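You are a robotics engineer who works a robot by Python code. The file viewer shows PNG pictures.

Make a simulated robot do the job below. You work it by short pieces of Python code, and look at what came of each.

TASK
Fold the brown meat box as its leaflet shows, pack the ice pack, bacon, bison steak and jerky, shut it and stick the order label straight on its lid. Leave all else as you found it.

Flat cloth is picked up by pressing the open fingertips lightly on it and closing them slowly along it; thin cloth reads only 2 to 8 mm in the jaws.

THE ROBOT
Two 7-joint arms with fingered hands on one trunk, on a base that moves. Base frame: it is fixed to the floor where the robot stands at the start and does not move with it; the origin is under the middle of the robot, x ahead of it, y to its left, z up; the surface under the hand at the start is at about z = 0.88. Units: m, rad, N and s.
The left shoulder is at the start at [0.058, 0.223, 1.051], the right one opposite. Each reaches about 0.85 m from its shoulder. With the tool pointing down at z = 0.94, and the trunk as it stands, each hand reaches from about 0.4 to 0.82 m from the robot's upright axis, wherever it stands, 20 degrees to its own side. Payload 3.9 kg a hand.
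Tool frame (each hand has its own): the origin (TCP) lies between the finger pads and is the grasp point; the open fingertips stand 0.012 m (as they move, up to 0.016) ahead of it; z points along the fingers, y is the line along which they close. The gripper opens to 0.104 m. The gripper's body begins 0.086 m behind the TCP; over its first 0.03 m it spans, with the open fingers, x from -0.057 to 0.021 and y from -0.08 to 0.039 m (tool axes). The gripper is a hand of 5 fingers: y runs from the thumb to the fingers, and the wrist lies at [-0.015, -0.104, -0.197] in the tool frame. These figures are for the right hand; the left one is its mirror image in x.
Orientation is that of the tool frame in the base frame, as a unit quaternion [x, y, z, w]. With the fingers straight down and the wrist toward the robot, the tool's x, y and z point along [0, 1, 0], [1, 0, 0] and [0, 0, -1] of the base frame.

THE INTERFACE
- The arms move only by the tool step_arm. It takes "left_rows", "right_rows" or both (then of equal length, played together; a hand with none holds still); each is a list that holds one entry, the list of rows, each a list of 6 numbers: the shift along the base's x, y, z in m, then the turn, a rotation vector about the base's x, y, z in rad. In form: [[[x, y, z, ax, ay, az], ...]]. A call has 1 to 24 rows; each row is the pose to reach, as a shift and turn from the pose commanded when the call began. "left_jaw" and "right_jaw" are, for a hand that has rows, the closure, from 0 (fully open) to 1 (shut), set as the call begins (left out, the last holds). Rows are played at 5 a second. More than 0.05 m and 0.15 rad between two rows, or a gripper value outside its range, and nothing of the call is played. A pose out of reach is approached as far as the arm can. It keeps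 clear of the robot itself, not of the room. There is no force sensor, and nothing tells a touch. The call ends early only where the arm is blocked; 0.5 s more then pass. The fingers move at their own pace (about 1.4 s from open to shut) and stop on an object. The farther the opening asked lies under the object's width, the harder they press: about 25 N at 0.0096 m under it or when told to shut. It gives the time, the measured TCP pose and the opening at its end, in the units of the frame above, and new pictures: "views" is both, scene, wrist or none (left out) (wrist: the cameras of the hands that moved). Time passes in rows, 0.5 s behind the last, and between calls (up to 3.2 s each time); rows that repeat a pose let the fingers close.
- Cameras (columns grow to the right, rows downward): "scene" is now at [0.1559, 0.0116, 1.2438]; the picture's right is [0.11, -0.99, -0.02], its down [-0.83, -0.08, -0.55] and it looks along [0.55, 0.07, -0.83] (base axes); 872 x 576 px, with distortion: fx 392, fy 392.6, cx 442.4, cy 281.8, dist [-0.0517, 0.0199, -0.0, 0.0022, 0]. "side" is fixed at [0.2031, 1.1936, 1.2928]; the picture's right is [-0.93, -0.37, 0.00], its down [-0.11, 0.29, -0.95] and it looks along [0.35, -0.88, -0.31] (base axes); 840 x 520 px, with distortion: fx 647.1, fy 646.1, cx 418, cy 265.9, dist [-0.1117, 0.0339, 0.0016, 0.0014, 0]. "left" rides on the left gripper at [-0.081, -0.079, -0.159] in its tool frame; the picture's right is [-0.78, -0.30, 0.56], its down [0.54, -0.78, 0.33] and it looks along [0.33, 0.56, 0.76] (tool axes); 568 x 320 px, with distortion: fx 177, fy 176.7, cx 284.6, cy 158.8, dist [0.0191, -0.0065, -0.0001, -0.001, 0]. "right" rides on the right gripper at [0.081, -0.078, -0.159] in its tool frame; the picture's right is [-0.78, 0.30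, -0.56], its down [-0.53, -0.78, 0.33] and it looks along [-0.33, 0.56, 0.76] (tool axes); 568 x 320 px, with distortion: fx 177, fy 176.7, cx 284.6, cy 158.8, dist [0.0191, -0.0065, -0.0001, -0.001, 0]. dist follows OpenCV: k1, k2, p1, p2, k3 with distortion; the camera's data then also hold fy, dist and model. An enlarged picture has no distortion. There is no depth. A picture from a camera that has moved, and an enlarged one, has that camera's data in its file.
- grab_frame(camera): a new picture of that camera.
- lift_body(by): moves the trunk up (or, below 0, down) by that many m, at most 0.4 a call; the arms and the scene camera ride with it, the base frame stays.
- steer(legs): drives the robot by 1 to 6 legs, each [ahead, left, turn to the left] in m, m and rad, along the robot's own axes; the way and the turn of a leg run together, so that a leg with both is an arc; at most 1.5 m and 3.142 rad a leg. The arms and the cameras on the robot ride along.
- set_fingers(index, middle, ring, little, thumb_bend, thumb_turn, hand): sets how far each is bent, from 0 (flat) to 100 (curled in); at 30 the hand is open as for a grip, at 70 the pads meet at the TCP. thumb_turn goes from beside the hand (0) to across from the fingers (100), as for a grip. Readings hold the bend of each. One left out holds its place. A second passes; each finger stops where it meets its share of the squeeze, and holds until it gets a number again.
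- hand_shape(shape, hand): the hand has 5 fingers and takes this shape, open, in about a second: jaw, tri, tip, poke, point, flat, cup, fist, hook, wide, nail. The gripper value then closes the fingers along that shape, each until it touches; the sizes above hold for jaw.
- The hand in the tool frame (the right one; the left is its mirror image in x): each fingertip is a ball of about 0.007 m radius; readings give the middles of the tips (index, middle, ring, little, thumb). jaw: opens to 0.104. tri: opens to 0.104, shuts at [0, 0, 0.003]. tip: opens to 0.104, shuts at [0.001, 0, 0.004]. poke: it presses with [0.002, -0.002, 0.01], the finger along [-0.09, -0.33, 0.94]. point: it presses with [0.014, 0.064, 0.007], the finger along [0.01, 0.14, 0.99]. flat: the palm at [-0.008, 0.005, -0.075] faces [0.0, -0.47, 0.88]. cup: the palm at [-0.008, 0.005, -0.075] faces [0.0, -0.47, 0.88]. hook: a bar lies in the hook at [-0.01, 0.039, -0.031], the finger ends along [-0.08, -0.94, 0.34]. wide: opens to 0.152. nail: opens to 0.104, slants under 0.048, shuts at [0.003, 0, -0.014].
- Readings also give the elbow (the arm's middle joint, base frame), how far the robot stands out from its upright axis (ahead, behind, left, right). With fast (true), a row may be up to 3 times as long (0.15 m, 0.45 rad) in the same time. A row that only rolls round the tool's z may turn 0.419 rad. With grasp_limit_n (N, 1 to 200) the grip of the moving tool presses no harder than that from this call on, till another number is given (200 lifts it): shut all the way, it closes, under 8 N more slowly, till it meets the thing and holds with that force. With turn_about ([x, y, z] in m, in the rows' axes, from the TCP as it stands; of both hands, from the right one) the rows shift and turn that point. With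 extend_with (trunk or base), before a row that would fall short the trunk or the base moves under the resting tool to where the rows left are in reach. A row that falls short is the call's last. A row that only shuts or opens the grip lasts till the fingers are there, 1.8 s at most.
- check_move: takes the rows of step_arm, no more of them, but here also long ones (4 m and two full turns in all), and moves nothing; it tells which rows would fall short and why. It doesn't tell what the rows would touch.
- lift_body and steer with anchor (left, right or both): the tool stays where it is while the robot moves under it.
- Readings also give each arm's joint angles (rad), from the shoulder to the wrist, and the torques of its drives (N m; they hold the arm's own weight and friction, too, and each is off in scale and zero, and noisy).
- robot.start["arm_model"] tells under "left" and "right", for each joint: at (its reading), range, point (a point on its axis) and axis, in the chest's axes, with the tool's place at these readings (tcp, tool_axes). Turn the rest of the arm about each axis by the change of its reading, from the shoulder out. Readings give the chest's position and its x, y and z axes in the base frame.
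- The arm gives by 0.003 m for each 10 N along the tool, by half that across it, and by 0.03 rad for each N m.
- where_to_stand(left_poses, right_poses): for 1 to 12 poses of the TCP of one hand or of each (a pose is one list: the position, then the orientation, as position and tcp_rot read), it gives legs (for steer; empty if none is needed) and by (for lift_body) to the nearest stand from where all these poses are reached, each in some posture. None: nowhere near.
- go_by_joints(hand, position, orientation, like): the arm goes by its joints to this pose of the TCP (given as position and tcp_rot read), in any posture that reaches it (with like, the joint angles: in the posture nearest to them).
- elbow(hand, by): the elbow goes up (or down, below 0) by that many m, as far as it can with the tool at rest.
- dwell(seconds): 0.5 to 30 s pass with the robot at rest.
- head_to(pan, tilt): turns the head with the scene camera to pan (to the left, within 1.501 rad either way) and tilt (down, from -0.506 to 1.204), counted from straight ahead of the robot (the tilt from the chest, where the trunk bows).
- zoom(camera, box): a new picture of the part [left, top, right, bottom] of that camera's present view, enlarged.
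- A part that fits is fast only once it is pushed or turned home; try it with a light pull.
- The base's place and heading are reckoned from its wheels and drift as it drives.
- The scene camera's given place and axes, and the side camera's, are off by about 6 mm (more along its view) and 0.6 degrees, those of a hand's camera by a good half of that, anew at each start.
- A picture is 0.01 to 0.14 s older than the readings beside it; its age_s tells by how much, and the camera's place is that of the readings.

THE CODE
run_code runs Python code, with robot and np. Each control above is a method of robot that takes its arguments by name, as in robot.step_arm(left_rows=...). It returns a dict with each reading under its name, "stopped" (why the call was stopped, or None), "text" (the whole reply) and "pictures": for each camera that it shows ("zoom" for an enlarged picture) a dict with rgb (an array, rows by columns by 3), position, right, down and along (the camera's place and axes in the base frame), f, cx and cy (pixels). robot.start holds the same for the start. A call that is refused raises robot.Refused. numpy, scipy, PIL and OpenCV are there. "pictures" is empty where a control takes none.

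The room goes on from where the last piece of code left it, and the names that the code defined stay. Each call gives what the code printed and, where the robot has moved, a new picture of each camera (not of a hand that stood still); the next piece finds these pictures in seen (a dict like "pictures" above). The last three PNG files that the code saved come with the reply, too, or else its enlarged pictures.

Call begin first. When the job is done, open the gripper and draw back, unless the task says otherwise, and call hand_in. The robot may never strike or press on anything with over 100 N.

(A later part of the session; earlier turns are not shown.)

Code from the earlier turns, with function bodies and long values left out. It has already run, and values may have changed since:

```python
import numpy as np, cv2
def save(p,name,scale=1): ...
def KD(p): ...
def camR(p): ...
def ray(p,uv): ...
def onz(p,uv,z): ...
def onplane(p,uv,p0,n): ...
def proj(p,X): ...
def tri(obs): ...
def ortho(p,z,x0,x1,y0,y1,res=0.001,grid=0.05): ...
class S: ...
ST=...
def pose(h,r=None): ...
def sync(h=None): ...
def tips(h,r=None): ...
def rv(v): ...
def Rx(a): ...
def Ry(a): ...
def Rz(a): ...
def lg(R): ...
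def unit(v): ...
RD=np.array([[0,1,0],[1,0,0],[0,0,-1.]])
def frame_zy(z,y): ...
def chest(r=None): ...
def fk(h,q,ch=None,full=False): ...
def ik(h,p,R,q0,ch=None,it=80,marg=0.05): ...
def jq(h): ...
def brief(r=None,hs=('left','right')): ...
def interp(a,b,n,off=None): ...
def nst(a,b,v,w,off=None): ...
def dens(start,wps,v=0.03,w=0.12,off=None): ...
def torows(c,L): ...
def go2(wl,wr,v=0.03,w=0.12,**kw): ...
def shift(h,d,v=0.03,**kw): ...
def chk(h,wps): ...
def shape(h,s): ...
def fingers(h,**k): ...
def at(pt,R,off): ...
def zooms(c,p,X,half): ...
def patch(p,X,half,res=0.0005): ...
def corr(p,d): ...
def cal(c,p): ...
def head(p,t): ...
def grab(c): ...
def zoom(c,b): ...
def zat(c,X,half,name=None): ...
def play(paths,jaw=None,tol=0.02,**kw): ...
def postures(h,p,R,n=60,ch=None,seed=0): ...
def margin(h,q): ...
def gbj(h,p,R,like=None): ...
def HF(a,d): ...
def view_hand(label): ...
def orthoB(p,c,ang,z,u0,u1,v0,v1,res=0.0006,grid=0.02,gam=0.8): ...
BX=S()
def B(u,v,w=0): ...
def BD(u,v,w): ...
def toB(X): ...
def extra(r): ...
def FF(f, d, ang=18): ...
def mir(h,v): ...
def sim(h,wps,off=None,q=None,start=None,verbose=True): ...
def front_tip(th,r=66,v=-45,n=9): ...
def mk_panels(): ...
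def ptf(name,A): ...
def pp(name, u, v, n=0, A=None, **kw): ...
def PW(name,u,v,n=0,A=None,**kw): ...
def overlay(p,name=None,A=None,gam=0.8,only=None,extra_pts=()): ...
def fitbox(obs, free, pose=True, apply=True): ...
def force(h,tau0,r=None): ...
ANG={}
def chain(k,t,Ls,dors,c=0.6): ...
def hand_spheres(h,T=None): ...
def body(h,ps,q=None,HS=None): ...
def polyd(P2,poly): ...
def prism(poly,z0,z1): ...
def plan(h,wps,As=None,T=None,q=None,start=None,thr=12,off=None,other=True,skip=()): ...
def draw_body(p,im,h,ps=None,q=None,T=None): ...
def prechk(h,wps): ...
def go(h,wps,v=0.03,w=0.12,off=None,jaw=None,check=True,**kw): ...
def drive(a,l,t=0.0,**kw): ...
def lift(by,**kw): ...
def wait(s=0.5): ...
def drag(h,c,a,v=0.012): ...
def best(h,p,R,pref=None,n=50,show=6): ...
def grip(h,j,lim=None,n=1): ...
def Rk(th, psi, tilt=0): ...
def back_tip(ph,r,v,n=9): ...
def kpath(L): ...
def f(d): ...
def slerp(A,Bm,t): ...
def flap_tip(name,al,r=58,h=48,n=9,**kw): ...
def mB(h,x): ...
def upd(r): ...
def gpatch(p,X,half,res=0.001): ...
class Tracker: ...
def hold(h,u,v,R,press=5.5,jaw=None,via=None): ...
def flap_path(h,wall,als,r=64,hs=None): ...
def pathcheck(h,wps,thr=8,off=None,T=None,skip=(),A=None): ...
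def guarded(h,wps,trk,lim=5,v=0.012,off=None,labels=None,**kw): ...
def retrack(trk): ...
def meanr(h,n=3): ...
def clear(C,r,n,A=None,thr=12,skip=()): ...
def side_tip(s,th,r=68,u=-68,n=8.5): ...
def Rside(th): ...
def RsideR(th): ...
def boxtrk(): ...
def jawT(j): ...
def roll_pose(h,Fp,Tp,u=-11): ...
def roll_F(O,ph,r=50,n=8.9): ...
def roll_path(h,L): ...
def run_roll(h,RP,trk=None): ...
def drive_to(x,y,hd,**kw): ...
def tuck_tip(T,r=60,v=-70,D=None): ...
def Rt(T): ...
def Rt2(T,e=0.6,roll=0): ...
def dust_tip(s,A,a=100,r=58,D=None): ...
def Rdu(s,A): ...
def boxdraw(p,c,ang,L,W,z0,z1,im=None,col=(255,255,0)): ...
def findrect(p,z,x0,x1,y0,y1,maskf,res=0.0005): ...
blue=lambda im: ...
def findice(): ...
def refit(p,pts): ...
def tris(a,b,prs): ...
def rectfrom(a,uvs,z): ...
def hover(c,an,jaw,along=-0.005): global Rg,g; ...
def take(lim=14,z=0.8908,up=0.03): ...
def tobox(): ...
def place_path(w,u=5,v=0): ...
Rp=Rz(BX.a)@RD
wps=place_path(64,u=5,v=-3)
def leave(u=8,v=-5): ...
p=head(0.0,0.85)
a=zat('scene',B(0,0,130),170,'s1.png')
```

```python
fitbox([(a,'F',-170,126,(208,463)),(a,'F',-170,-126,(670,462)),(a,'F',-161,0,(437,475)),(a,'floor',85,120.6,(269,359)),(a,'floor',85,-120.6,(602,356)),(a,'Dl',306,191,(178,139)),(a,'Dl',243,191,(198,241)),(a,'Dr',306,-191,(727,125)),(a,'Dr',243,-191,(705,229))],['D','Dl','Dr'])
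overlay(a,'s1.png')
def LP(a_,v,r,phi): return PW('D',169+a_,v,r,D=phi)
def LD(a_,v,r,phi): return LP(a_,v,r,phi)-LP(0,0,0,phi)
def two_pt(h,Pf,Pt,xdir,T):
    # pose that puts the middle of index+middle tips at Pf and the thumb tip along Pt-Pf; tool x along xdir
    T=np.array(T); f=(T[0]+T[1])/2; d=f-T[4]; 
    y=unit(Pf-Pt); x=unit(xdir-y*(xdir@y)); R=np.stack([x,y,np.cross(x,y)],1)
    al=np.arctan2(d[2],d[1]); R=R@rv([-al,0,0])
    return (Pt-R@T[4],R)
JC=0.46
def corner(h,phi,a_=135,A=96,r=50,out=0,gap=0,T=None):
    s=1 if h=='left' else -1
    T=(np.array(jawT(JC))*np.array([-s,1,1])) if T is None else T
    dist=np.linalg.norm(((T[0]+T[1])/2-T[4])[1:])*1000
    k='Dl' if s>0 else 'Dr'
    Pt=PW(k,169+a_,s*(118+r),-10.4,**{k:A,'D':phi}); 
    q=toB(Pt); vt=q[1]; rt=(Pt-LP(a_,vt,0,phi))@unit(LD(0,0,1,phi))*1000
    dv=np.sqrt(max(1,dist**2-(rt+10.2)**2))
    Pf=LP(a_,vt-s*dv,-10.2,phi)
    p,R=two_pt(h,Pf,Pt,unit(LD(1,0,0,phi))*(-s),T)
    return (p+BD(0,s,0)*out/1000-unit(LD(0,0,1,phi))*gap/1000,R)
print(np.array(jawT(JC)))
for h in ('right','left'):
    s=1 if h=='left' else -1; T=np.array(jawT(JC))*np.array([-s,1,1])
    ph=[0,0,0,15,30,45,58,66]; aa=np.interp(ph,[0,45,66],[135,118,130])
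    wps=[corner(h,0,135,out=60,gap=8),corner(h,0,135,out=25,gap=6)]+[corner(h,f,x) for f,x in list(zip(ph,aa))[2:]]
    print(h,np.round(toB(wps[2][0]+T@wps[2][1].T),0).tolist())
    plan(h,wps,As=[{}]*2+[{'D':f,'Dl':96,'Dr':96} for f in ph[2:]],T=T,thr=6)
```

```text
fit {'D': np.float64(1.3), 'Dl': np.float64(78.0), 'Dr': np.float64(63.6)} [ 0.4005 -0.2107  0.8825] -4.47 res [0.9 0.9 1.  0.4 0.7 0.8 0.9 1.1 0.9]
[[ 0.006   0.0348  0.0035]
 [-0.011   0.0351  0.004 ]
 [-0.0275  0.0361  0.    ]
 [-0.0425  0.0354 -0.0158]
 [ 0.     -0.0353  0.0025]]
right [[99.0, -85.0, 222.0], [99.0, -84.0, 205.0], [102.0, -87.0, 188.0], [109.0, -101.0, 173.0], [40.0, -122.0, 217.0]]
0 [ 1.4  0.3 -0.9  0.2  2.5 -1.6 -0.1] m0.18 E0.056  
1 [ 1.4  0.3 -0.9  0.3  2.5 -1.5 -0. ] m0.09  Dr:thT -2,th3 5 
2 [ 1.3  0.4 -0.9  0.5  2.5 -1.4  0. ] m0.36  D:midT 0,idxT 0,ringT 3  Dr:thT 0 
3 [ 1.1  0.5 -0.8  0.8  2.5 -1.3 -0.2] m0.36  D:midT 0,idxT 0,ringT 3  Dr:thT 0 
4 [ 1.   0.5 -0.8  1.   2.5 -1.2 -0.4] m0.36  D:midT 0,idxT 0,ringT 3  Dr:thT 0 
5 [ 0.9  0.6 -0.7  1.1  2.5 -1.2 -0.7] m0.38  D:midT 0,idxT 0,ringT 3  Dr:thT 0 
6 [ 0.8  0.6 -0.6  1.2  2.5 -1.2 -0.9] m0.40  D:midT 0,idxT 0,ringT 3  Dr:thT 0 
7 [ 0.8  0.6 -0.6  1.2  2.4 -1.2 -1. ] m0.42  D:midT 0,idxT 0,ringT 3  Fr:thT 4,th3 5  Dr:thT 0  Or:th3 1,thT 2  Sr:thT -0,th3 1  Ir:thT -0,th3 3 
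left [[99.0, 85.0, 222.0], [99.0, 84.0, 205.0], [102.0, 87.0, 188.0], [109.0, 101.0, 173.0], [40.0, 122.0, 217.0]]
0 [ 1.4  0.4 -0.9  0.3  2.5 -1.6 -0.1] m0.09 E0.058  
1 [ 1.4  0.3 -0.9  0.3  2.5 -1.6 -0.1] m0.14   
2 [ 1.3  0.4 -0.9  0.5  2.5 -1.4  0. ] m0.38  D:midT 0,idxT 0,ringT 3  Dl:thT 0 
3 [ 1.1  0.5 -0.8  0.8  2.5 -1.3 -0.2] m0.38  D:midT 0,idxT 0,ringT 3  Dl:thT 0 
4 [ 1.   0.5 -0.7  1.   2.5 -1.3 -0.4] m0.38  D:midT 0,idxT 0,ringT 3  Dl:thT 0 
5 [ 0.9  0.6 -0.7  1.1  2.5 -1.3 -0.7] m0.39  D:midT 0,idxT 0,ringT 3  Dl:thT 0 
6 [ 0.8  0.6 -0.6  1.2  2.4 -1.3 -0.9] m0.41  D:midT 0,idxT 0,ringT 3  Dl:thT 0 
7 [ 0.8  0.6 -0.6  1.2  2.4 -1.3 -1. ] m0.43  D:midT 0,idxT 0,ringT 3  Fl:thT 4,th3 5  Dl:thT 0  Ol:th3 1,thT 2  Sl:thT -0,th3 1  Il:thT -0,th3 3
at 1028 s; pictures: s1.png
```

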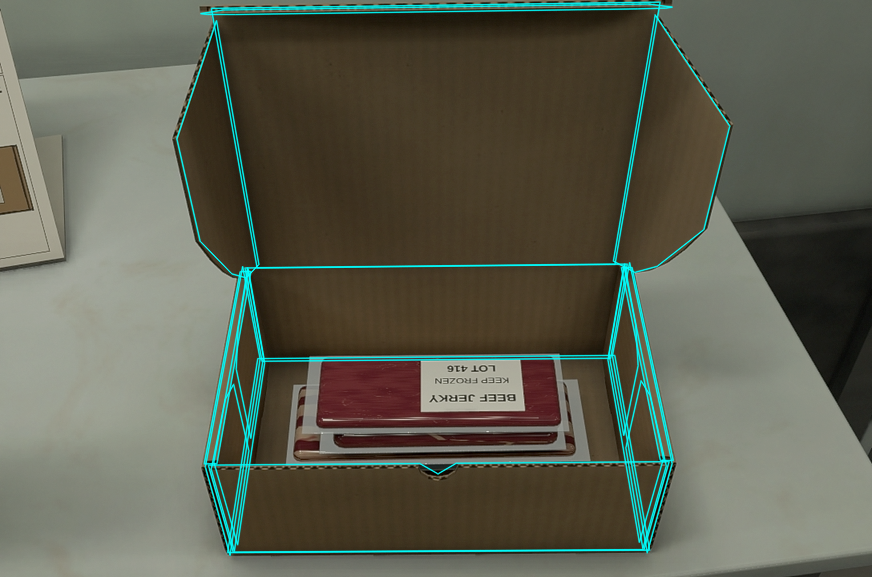

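```python
drive(0.028,0,0)
JC=0.53
grip('right',JC,200,n=4); grip('left',JC,200,n=4)
TT={h:np.array(ST.r[h+'_fingertips']) for h in ('left','right')}; print(TT)
def tuckp(phi,T_,r=52,v=0,Tt=None,lift_=0):
    Tt=np.array(jawT(0.33))*np.array([-1,1,1]) if Tt is None else Tt
    dist=np.linalg.norm(((Tt[0]+Tt[1])/2-Tt[4])[1:])*1000
    Pt=PW('T',339+r,v,-10.4,T=T_,D=phi); o=LP(0,v,0,phi); at_=(Pt-o)@unit(LD(1,0,0,phi))*1000; rt=(Pt-o)@unit(LD(0,0,1,phi))*1000
    da=np.sqrt(dist**2-(rt+10.2+lift_)**2)
    return two_pt('left',LP(at_-da,v,-10.2-lift_,phi),Pt,BD(0,1,0),Tt)
for h in ('right','left'):
    T=TT[h]; ph=[0,0,0,15,30,45,58]; aa=np.interp(ph,[0,45,66],[138,120,120])
    wps=[corner(h,0,138,out=60,gap=6,T=T),corner(h,0,138,out=30,gap=6,T=T)]+[corner(h,f,x,T=T,r=48) for f,x in list(zip(ph,aa))[2:]]
    print(h,np.round(toB(wps[2][0]+T@wps[2][1].T),0).tolist())
    q=plan(h,wps,As=[{}]*2+[{'D':f,'Dl':96,'Dr':96} for f in ph[2:]],T=T,thr=6)
Tt=np.array(jawT(0.33))*np.array([-1,1,1])
st=[(52,62),(52,85),(54,106),(62,106),(68,105)]
wps=[tuckp(f,t) for f,t in st]
for w_ in wps: print(np.round(toB(w_[0]+Tt@w_[1].T),0)[[1,4]].tolist())
q=plan('left',wps,As=[{'D':f,'T':t,'Dl':90,'Dr':90} for f,t in st],T=Tt,q=q,start=corner('left',45,120,T=TT['left'],out=60),thr=6)
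print(np.round(fk('left',q,full=True)[2],2))
```

```text
drive None [-0.1087, -0.1694, -0.077] []
grip right 0.0491 [51.0, 51.0, 51.0, 52.0, 51.0, 100.0]
grip left 0.0487 [51.0, 51.0, 51.0, 51.0, 51.0, 100.0]
{'left': array([[-0.0062,  0.0303,  0.0033],
       [ 0.0109,  0.0317,  0.0043],
       [ 0.027 ,  0.031 , -0.0002],
       [ 0.0422,  0.0331, -0.0117],
       [ 0.0001, -0.0319,  0.0026]]), 'right': array([[ 0.0061,  0.0319,  0.005 ],
       [-0.0117,  0.032 ,  0.0039],
       [-0.0277,  0.0321, -0.0007],
       [-0.0433,  0.0342, -0.0121],
       [ 0.0005, -0.0318,  0.0033]])}
right [[99.0, -94.0, 225.0], [99.0, -95.0, 207.0], [101.0, -99.0, 191.0], [107.0, -108.0, 175.0], [42.0, -122.0, 220.0]]
0 [ 1.1  0.7 -0.9  1.   2.6 -1.1  0.1] m0.24   
1 [ 1.1  0.7 -0.9  1.1  2.6 -1.   0.1] m0.26  Dr:thT 3 
2 [ 1.2  0.6 -1.   1.   2.6 -1.1  0.1] m0.26  D:idxT 0,midT 1,ringT 3  Dr:thT 0 
3 [ 1.   0.7 -0.9  1.2  2.6 -1.  -0.1] m0.26  D:idxT 0,midT 1,ringT 3  Dr:thT 0 
4 [ 0.9  0.7 -0.8  1.3  2.6 -1.  -0.4] m0.26  D:idxT 0,midT 1,ringT 3  Dr:thT 0 
5 [ 0.8  0.7 -0.7  1.3  2.6 -1.1 -0.7] m0.27  D:idxT 0,midT 1,ringT 3  Dr:thT 0 
6 [ 0.7  0.6 -0.6  1.3  2.6 -1.1 -1. ] m0.28  D:idxT 0,midT 1,ringT 3  Dr:thT 0 
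left [[99.0, 97.0, 225.0], [99.0, 96.0, 208.0], [100.0, 100.0, 192.0], [106.0, 110.0, 177.0], [42.0, 122.0, 220.0]]
0 [ 1.1  0.7 -0.9  1.1  2.6 -1.1  0.1] m0.23   
1 [ 1.1  0.7 -0.9  1.1  2.6 -1.   0.1] m0.25   
2 [ 1.1  0.6 -1.   1.1  2.6 -1.   0.1] m0.25  D:idxT -0,midT 1,ringT 2  Dl:thT 0 
3 [ 1.   0.7 -0.9  1.2  2.6 -1.  -0.1] m0.25  D:idxT -0,midT 1,ringT 2  Dl:thT 0 
4 [ 0.9  0.7 -0.7  1.3  2.6 -1.  -0.4] m0.24  D:idxT -0,midT 1,ringT 2  Dl:thT 0 
5 [ 0.8  0.7 -0.7  1.3  2.6 -1.1 -0.7] m0.25  D:idxT -0,midT 1,ringT 2  Dl:thT 0 
6 [ 0.7  0.6 -0.6  1.3  2.6 -1.1 -1. ] m0.26  D:idxT -0,midT 1,ringT 2  Dl:thT 0 
[[-12.0, 11.0, 173.0], [-96.0, -0.0, 176.0]]
[[-4.0, 11.0, 166.0], [-87.0, -0.0, 157.0]]
[[8.0, 11.0, 153.0], [-75.0, 0.0, 138.0]]
[[-2.0, 11.0, 141.0], [-81.0, -0.0, 115.0]]
[[-8.0, 11.0, 131.0], [-85.0, 0.0, 97.0]]
0 [ 1.8  0.4 -1.5  1.9  1.1 -1.6  1.5] m0.23  D:midT 0,idxT 1,ringT 4  T:thT 0 
1 [ 1.8  0.4 -1.6  2.   1.  -1.6  1.6] m0.41  D:midT 0,idxT 1,ringT 4  T:thT 0 
2 [ 1.7  0.4 -1.6  2.   0.8 -1.6  1.7] m0.44  D:midT 0,idxT 0,ringT 4  T:thT 0,th3 6 
3 [ 1.7  0.3 -1.7  2.1  0.6 -1.6  1.8] m0.38  D:midT 0,idxT 0,ringT 4  T:thT 0,th3 6 
4 [ 1.7  0.3 -1.8  2.1  0.5 -1.7  1.9] m0.32  D:midT 0,idxT 0,ringT 4  T:thT 0,th3 6 
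[[-0.08 -0.02  1.18]
 [-0.07  0.05  1.18]
 [ 0.02  0.07  1.19]
 [ 0.25  0.11  1.2 ]
 [ 0.24  0.01  1.18]
 [ 0.18 -0.18  1.13]
 [ 0.22 -0.18  1.11]]
at 1034 s; pictures: scene, right, left, side
```

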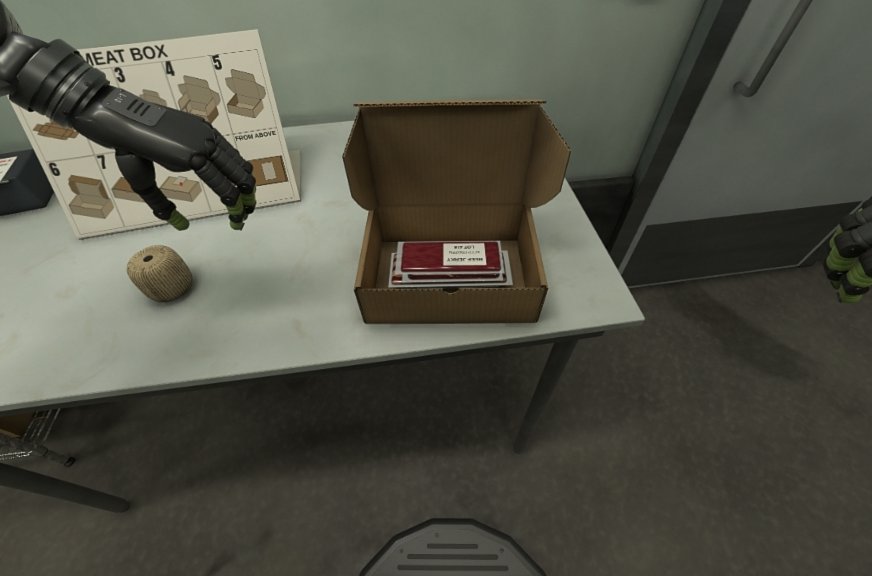

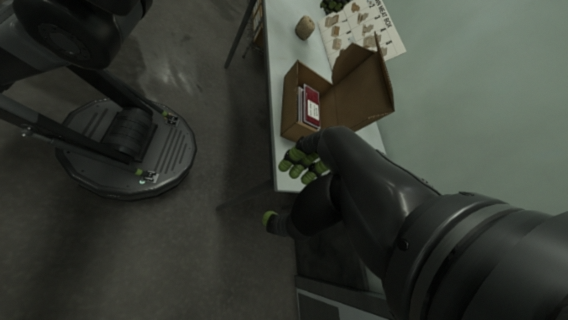

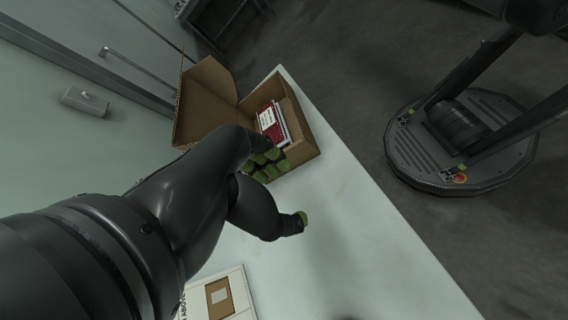

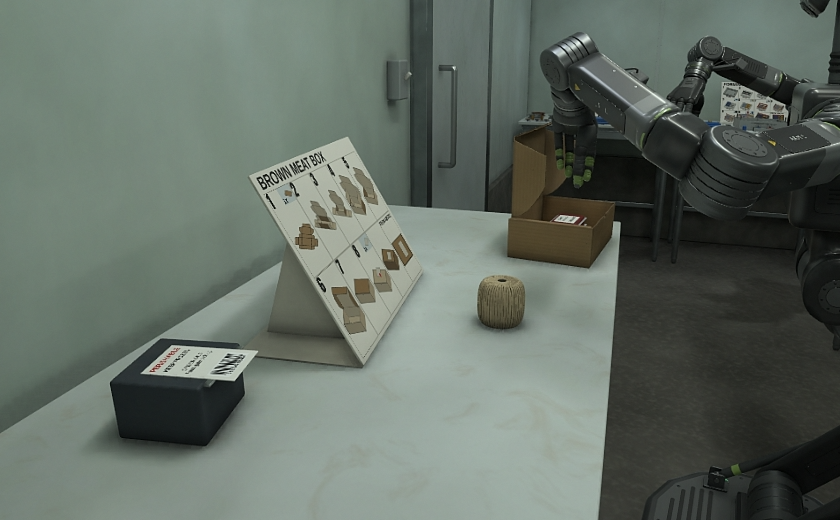

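```python
p=grab('scene'); overlay(p,'s0.png')
for h in ('right','left'):
    s=1 if h=='left' else -1
    c0=corner(h,0,138,out=60,gap=6,T=TT[h],r=48)
    wps=[(B(-20,s*270,225),slerp(ST.cmd[h][1],c0[1],0.7)),(c0[0]+BD(0,s,0)*0.02-BD(1,0,0)*0.02,c0[1]),c0]
    pathcheck(h,wps,thr=10); go(h,wps,v=0.03)
brief()
a=zat('scene',B(0,0,130),200); overlay(a,'s1.png')
```

```text
left p [ 0.4894 -0.0438  1.101 ] err mm [-2.4  1.6 -0.9] deg [0.2 0.  0.1] open 0.0487 q [ 1.08  0.65 -0.73  0.97  2.46 -1.23  0.18] elb [0.19 0.22 1.06]
right p [ 0.4655 -0.3879  1.1009] err mm [ 0.6  0.  -0.4] deg [-0.   0.2 -0. ] open 0.0491 q [ 1.12  0.61 -0.74  0.9   2.46 -1.28  0.15] elb [ 0.13 -0.59  1.06]
at 1043 s; pictures: scene, right, left, side, s0.png, s1.png
```

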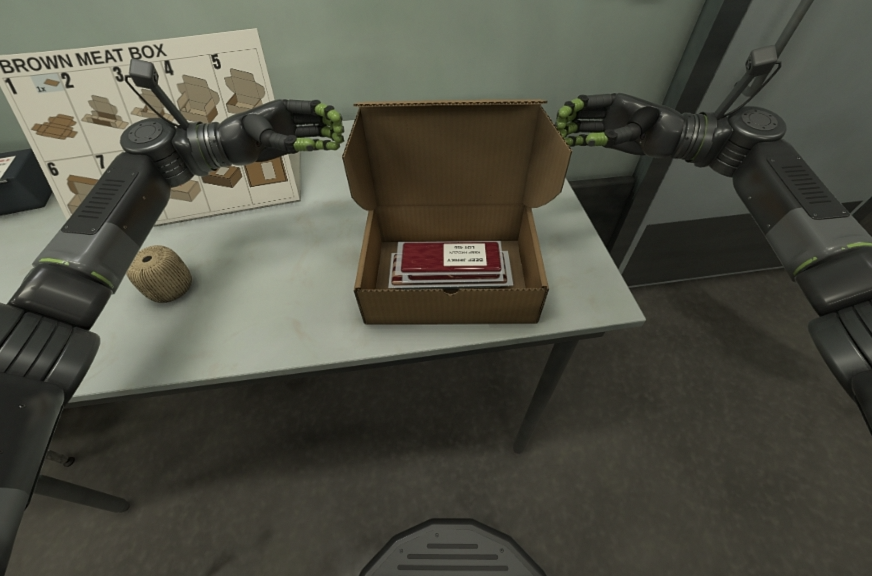

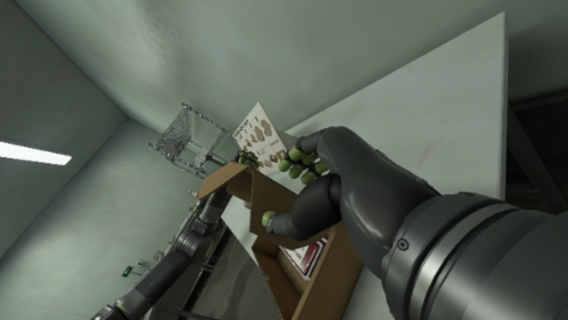

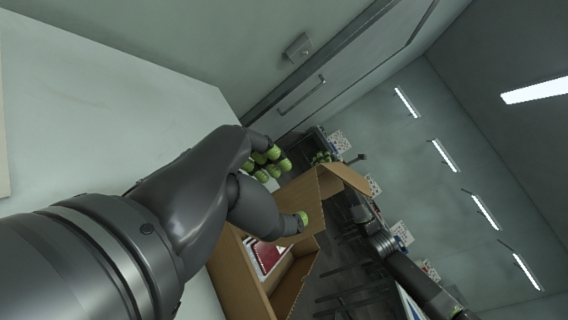

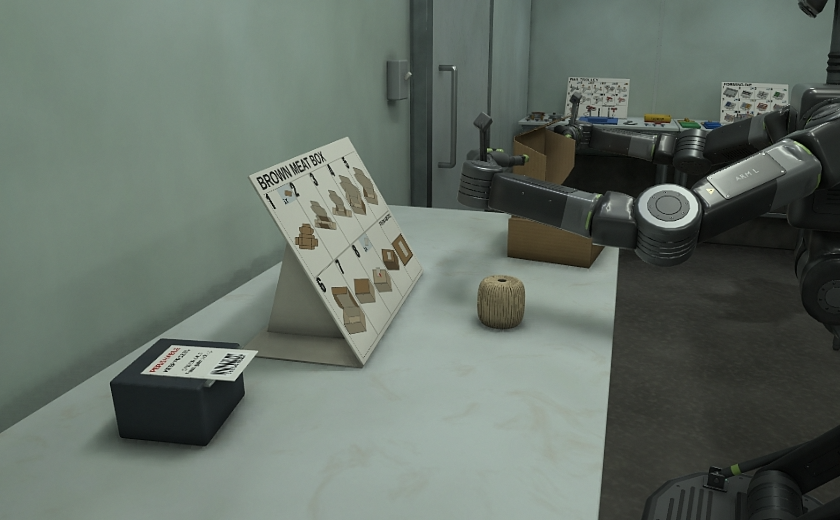

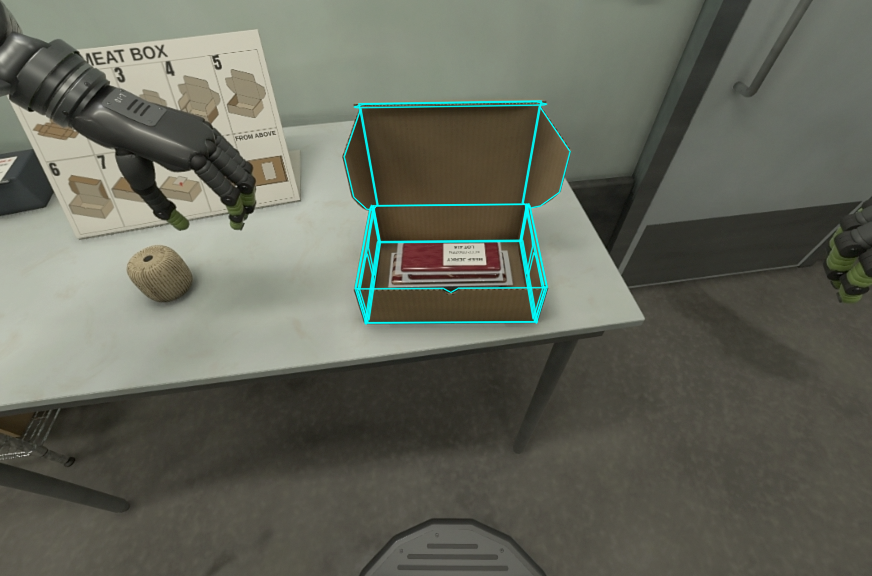

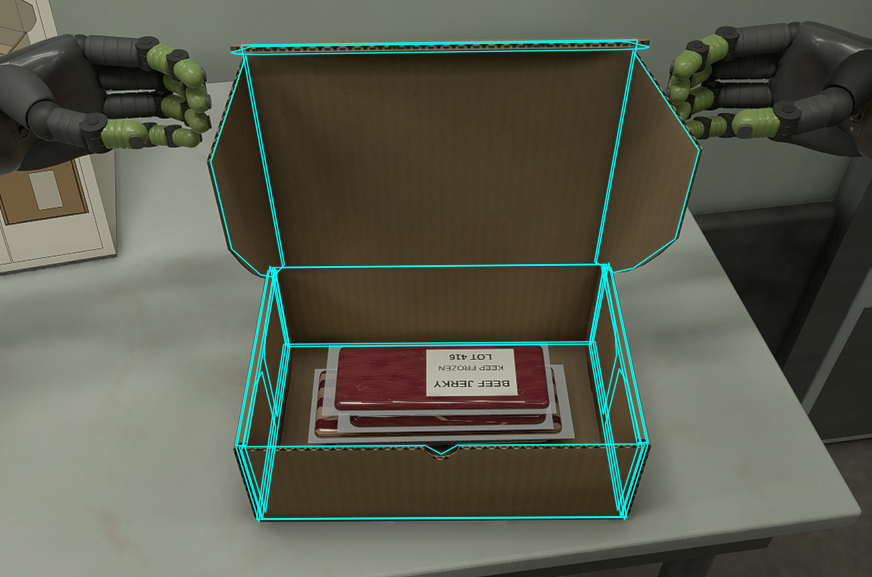

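```python
def both(phi,a_,v=0.01,**k):
    wl=[corner('left',phi,a_,T=TT['left'],r=48,**k)]; wr=[corner('right',phi,a_,T=TT['right'],r=48,**k)]
    prechk('left',wl); prechk('right',wr); go2(wl,wr,v=v,w=0.08)
trk=Tracker([B(-86,0,77),B(-88,129,0),B(-88,-129,0)])
both(0,136,out=25,gap=4); print(trk())
both(3,135,out=0,gap=2); print(trk())
brief()
a=zat('scene',B(0,0,130),200); overlay(a,'s1.png',A={**ANG,'D':4,'Dl':96,'Dr':96},only=['D','Dl','Dr','Il','Ir'])
```

```text
[(0, 0), (0, 0), (0, 0)]
[(0, 0), (0, 0), (0, 0)]
left p [ 0.4741 -0.1041  1.0989] err mm [-1.9  0.2  0.9] deg [ 0.2  0.3 -0. ] open 0.0491 q [ 1.02  0.61 -0.72  1.14  2.4  -1.07  0.19] elb [0.18 0.2  1.04]
right p [ 0.4585 -0.3269  1.0989] err mm [-0.   0.4  1.5] deg [-0.2  0.1 -0. ] open 0.0495 q [ 1.05  0.58 -0.74  1.09  2.41 -1.12  0.17] elb [ 0.13 -0.58  1.05]
at 1046 s; pictures: scene, right, left, side, s1.png
```

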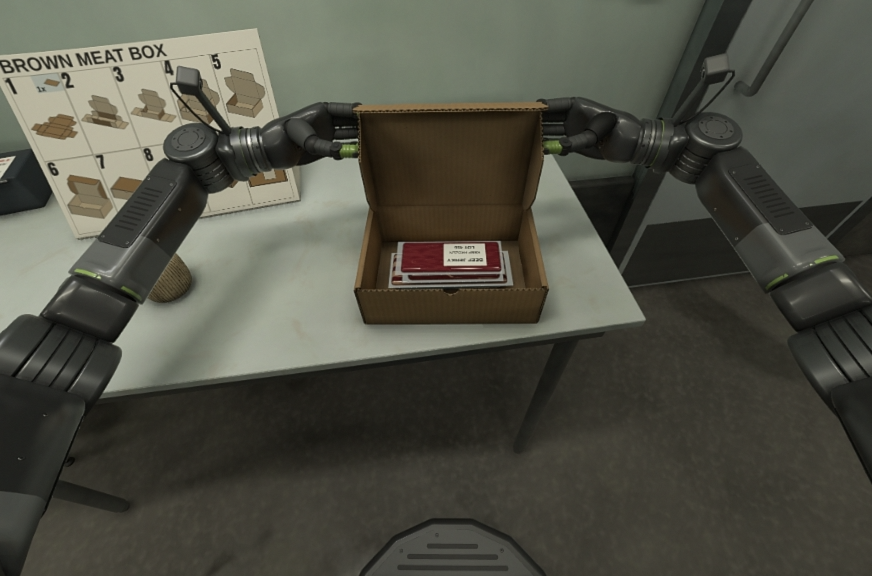

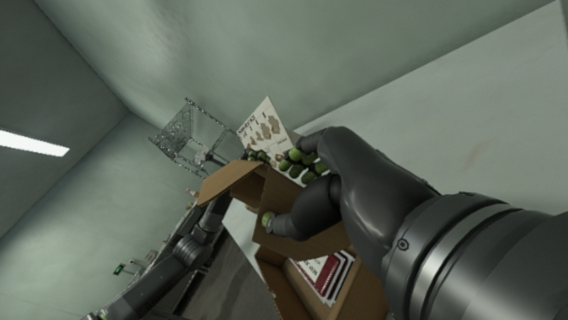

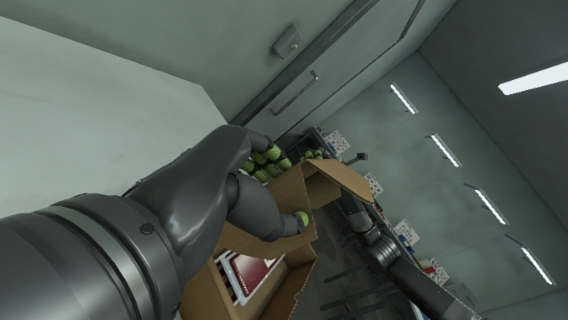

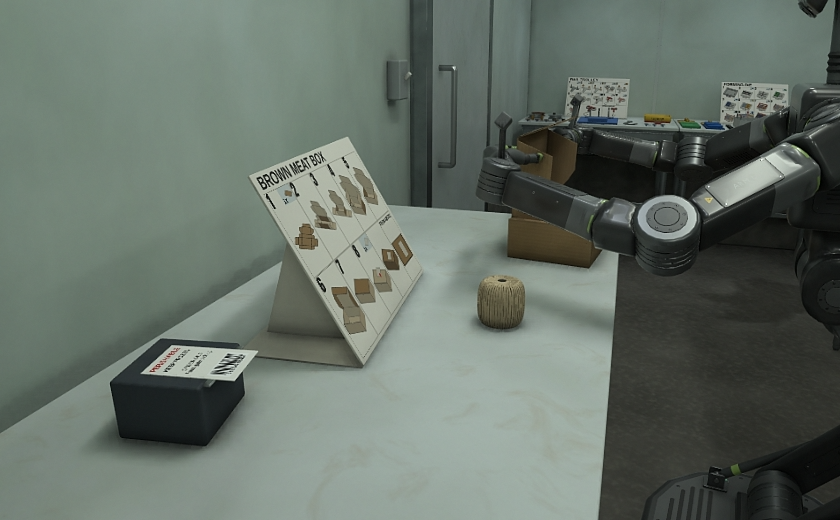

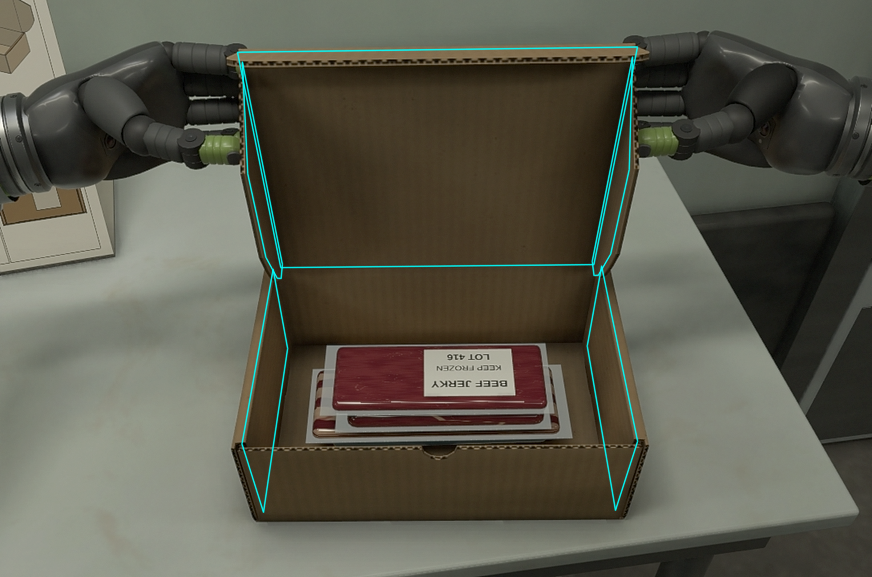

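```python
ok=True
for f,x in [(10,133),(18,130),(26,127)]:
    both(f,x,A=99,v=0.008); d=trk(); print(f,d,np.round(toB(pose('left')[0])-toB(ST.cmd['left'][0]),1),np.round(toB(pose('right')[0])-toB(ST.cmd['right'][0]),1))
    if any(t is not None and np.hypot(*t)>5 for t in d): break
a=zat('scene',B(0,0,110),200); overlay(a,'s1.png',A={**ANG,'D':f,'Dl':96,'Dr':96},only=['D','T'])
```

```text
10 [(0, 0), (0, 0), (0, 0)] [-3.1  1.3  0.9] [-1.4 -0.3  1.9]
18 [(0, 0), (0, 0), (0, 0)] [-1.4  1.   1.1] [0.2 0.1 0.2]
26 [(0, 0), (0, 0), (0, 0)] [-2.   0.5  0.6] [ 1.  -0.3  2.2]
at 1049 s; pictures: scene, right, left, side, s1.png
```

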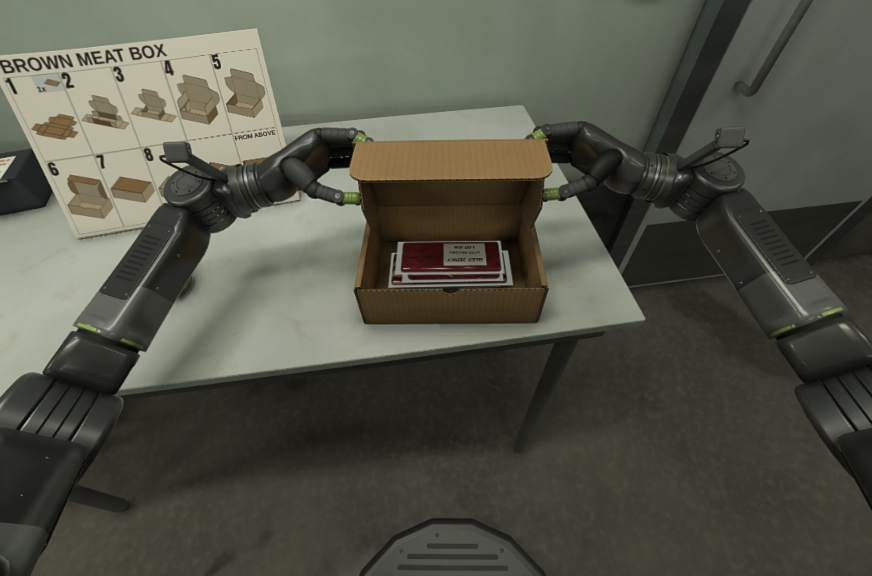

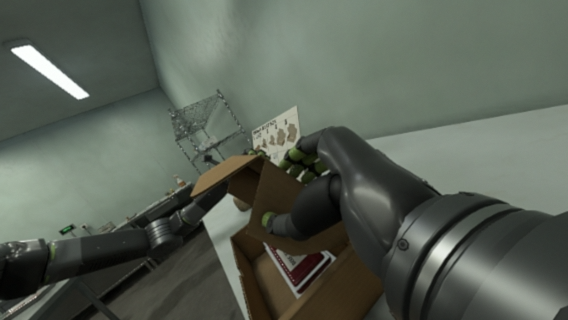

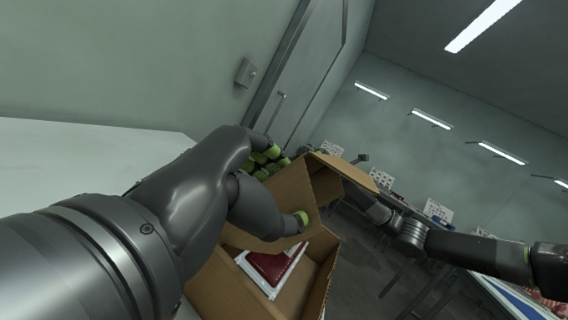

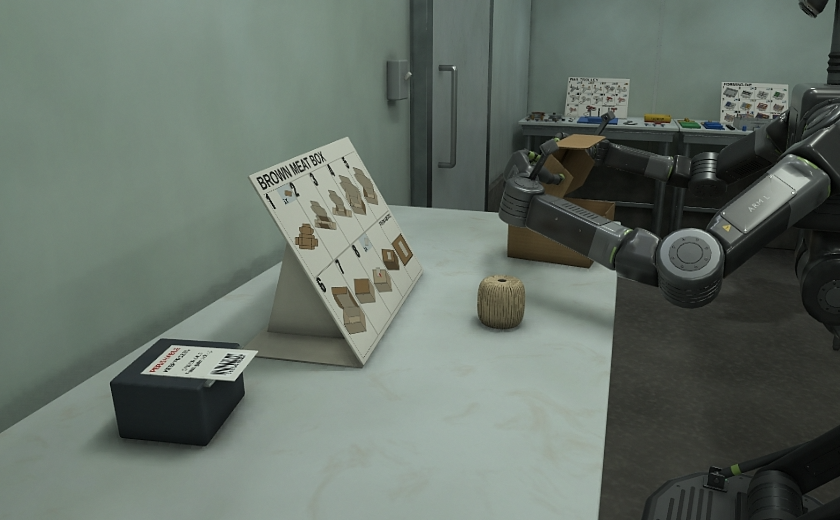

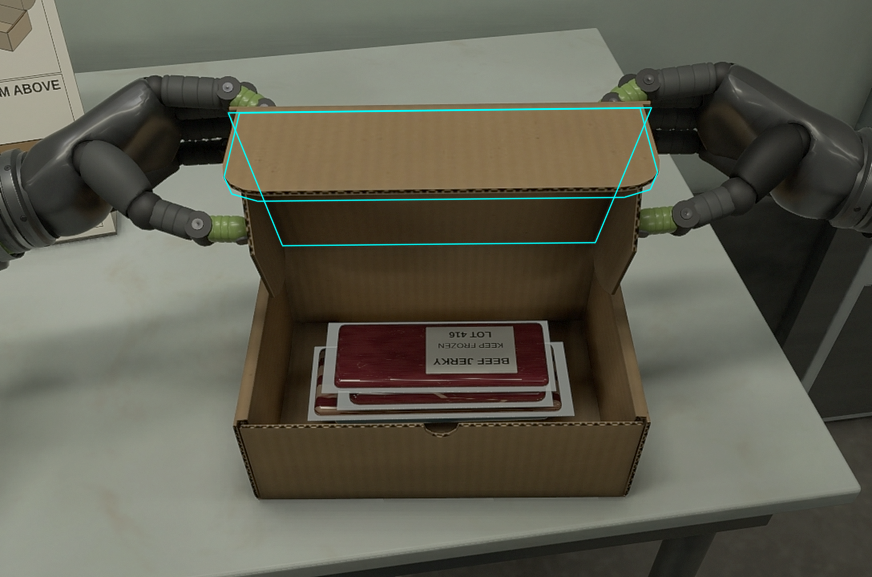

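```python
for f,x in [(35,124),(44,121),(54,119)]:
    both(f,x,A=97,v=0.008); d=trk(); print(f,d,np.round(toB(pose('left')[0])-toB(ST.cmd['left'][0]),1),np.round(toB(pose('right')[0])-toB(ST.cmd['right'][0]),1))
    if any(t is not None and np.hypot(*t)>5 for t in d): break
ANG.update(D=f,Dl=93,Dr=93)
a=zat('scene',B(0,0,110),200); overlay(a,'s1.png',only=['D','T'])
r_=grab('right'); save(overlay(r_,only=['D','T','F']),'s2.png',2)
```

```text
35 [(0, 0), (0, 0), (0, 0)] [-2.7  1.4  1.4] [ 0.5 -0.7  1.5]
44 [(0, 0), (0, 0), (0, 0)] [-3.6  2.7  1.8] [ 0.2 -0.5  1.6]
54 [(0, 1), (0, 0), (0, 0)] [-1.5  0.5  1.3] [0.2 1.7 2.4]
at 1053 s; pictures: scene, right, left, side, s1.png, s2.png
```

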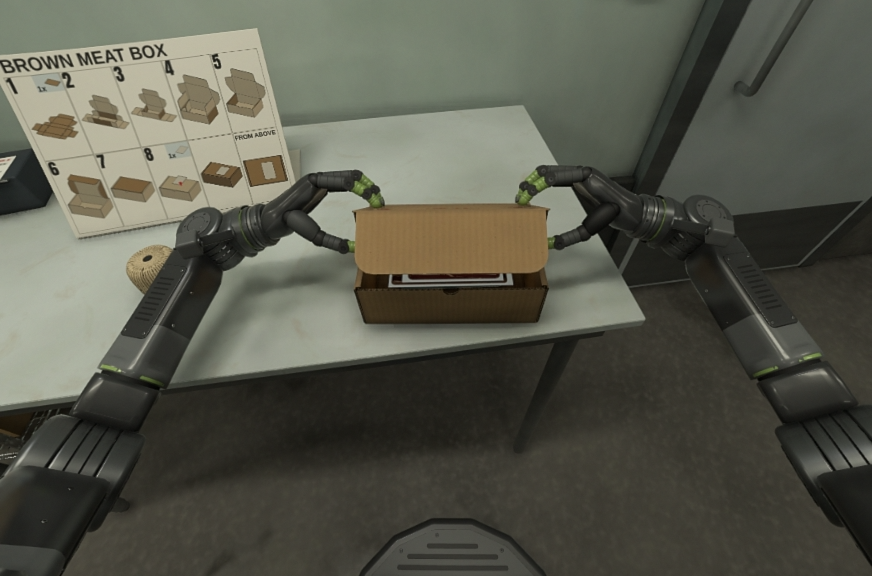

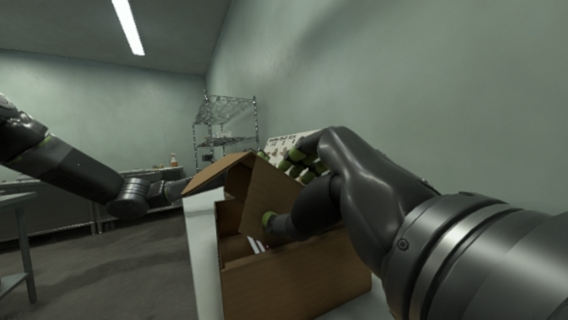

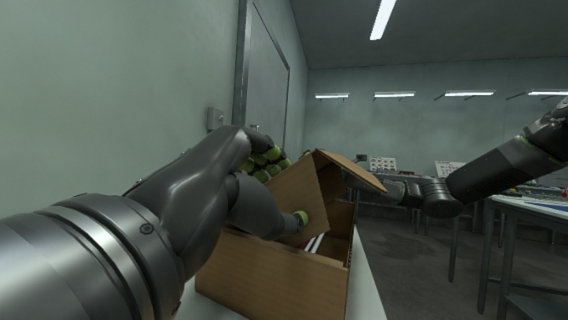

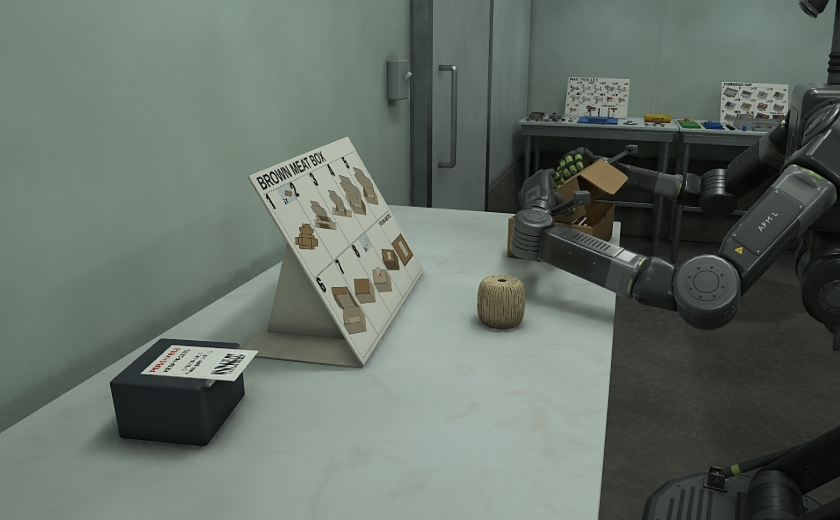

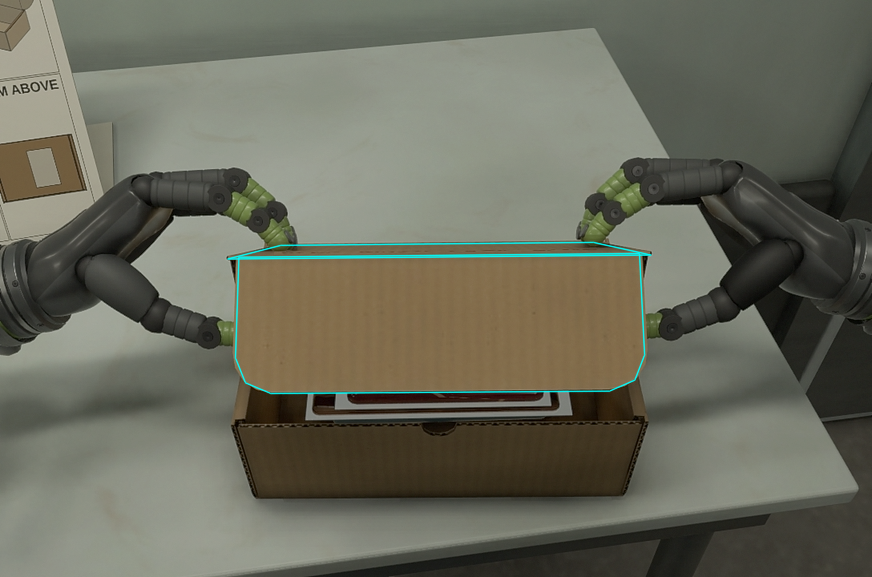

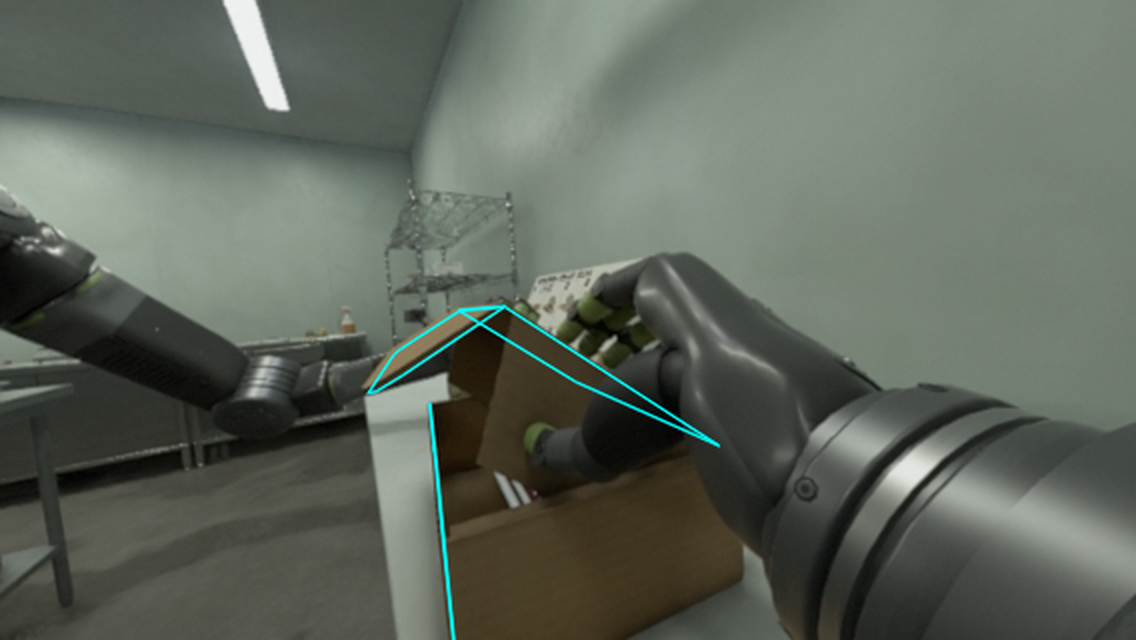

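```python
both(54,119,A=97,out=5,v=0.005); print(trk())
c=ST.cmd['left']
w1=[corner('left',54,119,A=97,T=TT['left'],r=48,out=15,gap=8),corner('left',54,125,A=97,T=TT['left'],r=48,out=60,gap=20)]
go('left',w1,v=0.015); print(trk())
grip('left',0.33,200,n=4)
Tt=np.array(ST.r['left_fingertips']); print(Tt)
def tk(phi,T_,lift_=0,v=-20,r=52): return tuckp(phi,T_,r=r,v=v,Tt=Tt,lift_=lift_)
p0=tk(54,60,6); pre=(p0[0]+BD(-0.3,0,1)*0.025,p0[1])
wl=[(B(-60,190,230),slerp(ST.cmd['left'][1],pre[1],0.35)),(B(-60,80,250),slerp(ST.cmd['left'][1],pre[1],0.75)),(pre[0]+BD(0,0,1)*0.02,pre[1]),pre]
plan('left',wl+[p0,tk(54,85,3),tk(54,108,1),tk(64,108)],As=[{}]*5+[{'T':85},{'T':108},{'T':108,'D':64}],thr=8)
pathcheck('left',wl,thr=10)
print(chk('left',wl+[p0,tk(54,85,3),tk(54,108,1),tk(64,108),tk(70,106)])[:300])
```

```text
[(0, 1), (0, 0), (0, 0)]
[(-1, 0), (0, 0), (0, 0)]
grip left 0.0696 [43.0, 43.0, 43.0, 43.0, 44.0, 99.0]
[[-0.0062  0.0407  0.004 ]
 [ 0.0106  0.0431  0.0051]
 [ 0.0275  0.042  -0.0007]
 [ 0.0428  0.0436 -0.0133]
 [ 0.0003 -0.0426  0.0028]]
0 [ 0.7  1.2 -0.5  1.9  2.1 -0.8 -0.1] m0.44   
1 [ 1.4  0.8 -1.   2.2  1.1 -1.4  1.1] m0.32   
2 [ 1.6  0.2 -1.2  1.9  1.  -1.9  1.5] m0.12   
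3 [ 1.6  0.3 -1.3  1.9  0.9 -1.9  1.5] m0.14   
4 [ 1.6  0.3 -1.3  1.9  0.9 -1.8  1.5] m0.18  D:idxT 6,midT 7  T:thT 6 
5 [ 1.6  0.3 -1.4  2.   0.7 -1.8  1.5] m0.20  D:idxT 3,midT 4,ringT 7  T:thT 0,th3 7 
6 [ 1.5  0.3 -1.4  1.9  0.7 -1.7  1.5] m0.27  D:idxT 1,midT 2,ringT 5  T:thT 0,th3 6 
7 [ 1.5  0.3 -1.5  2.1  0.5 -1.8  1.6] m0.24  D:idxT -0,midT 1,ringT 4  T:thT 0,th3 5 
every row is in reach | left fingertips at the last pose, as now bent (base frame): [[0.387, -0.236, 1.011], [0.389, -0.219, 1.011], [0.389, -0.203, 1.015], [0.386, -0.186, 1.027], [0.312, -0.224, 0.974]]
at 1056 s; pictures: scene, right, left, side
```

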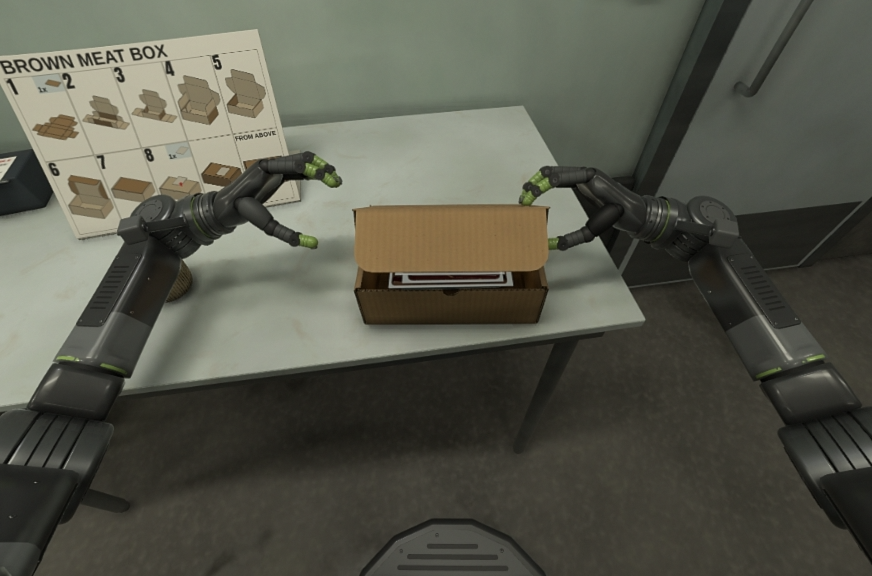

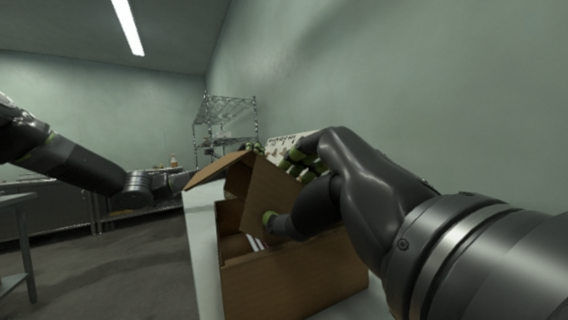

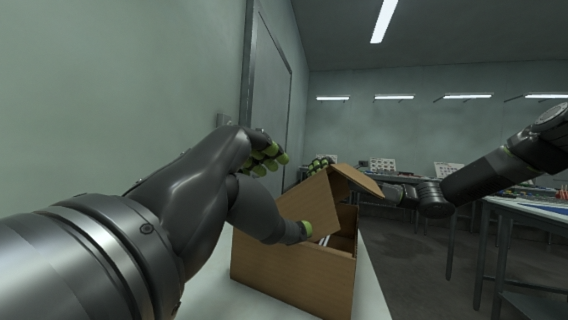

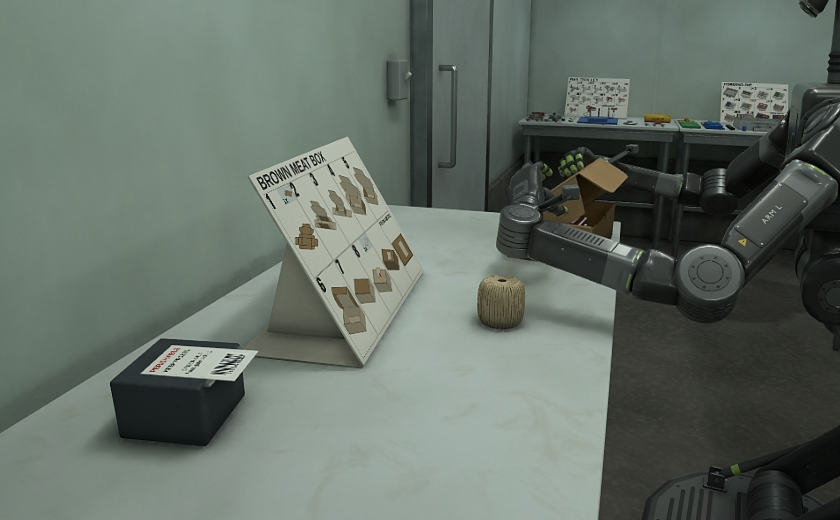

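```python
go('left',wl,v=0.03); go('left',[p0],v=0.012)
def look(name='s2.png',A=None):
    z=zat('right',B(-80,-40,115),70); save(overlay(z,only=['D','T','F'],A=A),name,1.6); return z
go('left',[tk(53,80,4)],v=0.006); print(trk())
go('left',[tk(53,97,2)],v=0.006); print(trk()); brief()
z=look(A={**ANG,'D':53,'T':95})
```

```text
[(-1, 0), (-1, 0), (-1, 1)]
[(-1, 0), (0, 0), (-1, 1)]
left p [ 0.3568 -0.2273  1.0408] err mm [-2.9  0.6  1. ] deg [ 0.4  0.1 -0.1] open 0.0704 q [ 1.68  0.3  -1.53  1.98  0.81 -1.68  1.62] elb [0.25 0.1  1.2 ]
right p [ 0.3732 -0.3257  1.0222] err mm [-0.6 -0.8  2. ] deg [-0.  -0.  -0.1] open 0.0489 q [ 0.67  0.58 -0.45  1.35  2.42 -1.18 -0.79] elb [ 0.06 -0.58  0.97]
at 1064 s; pictures: scene, left, side, s2.png
```

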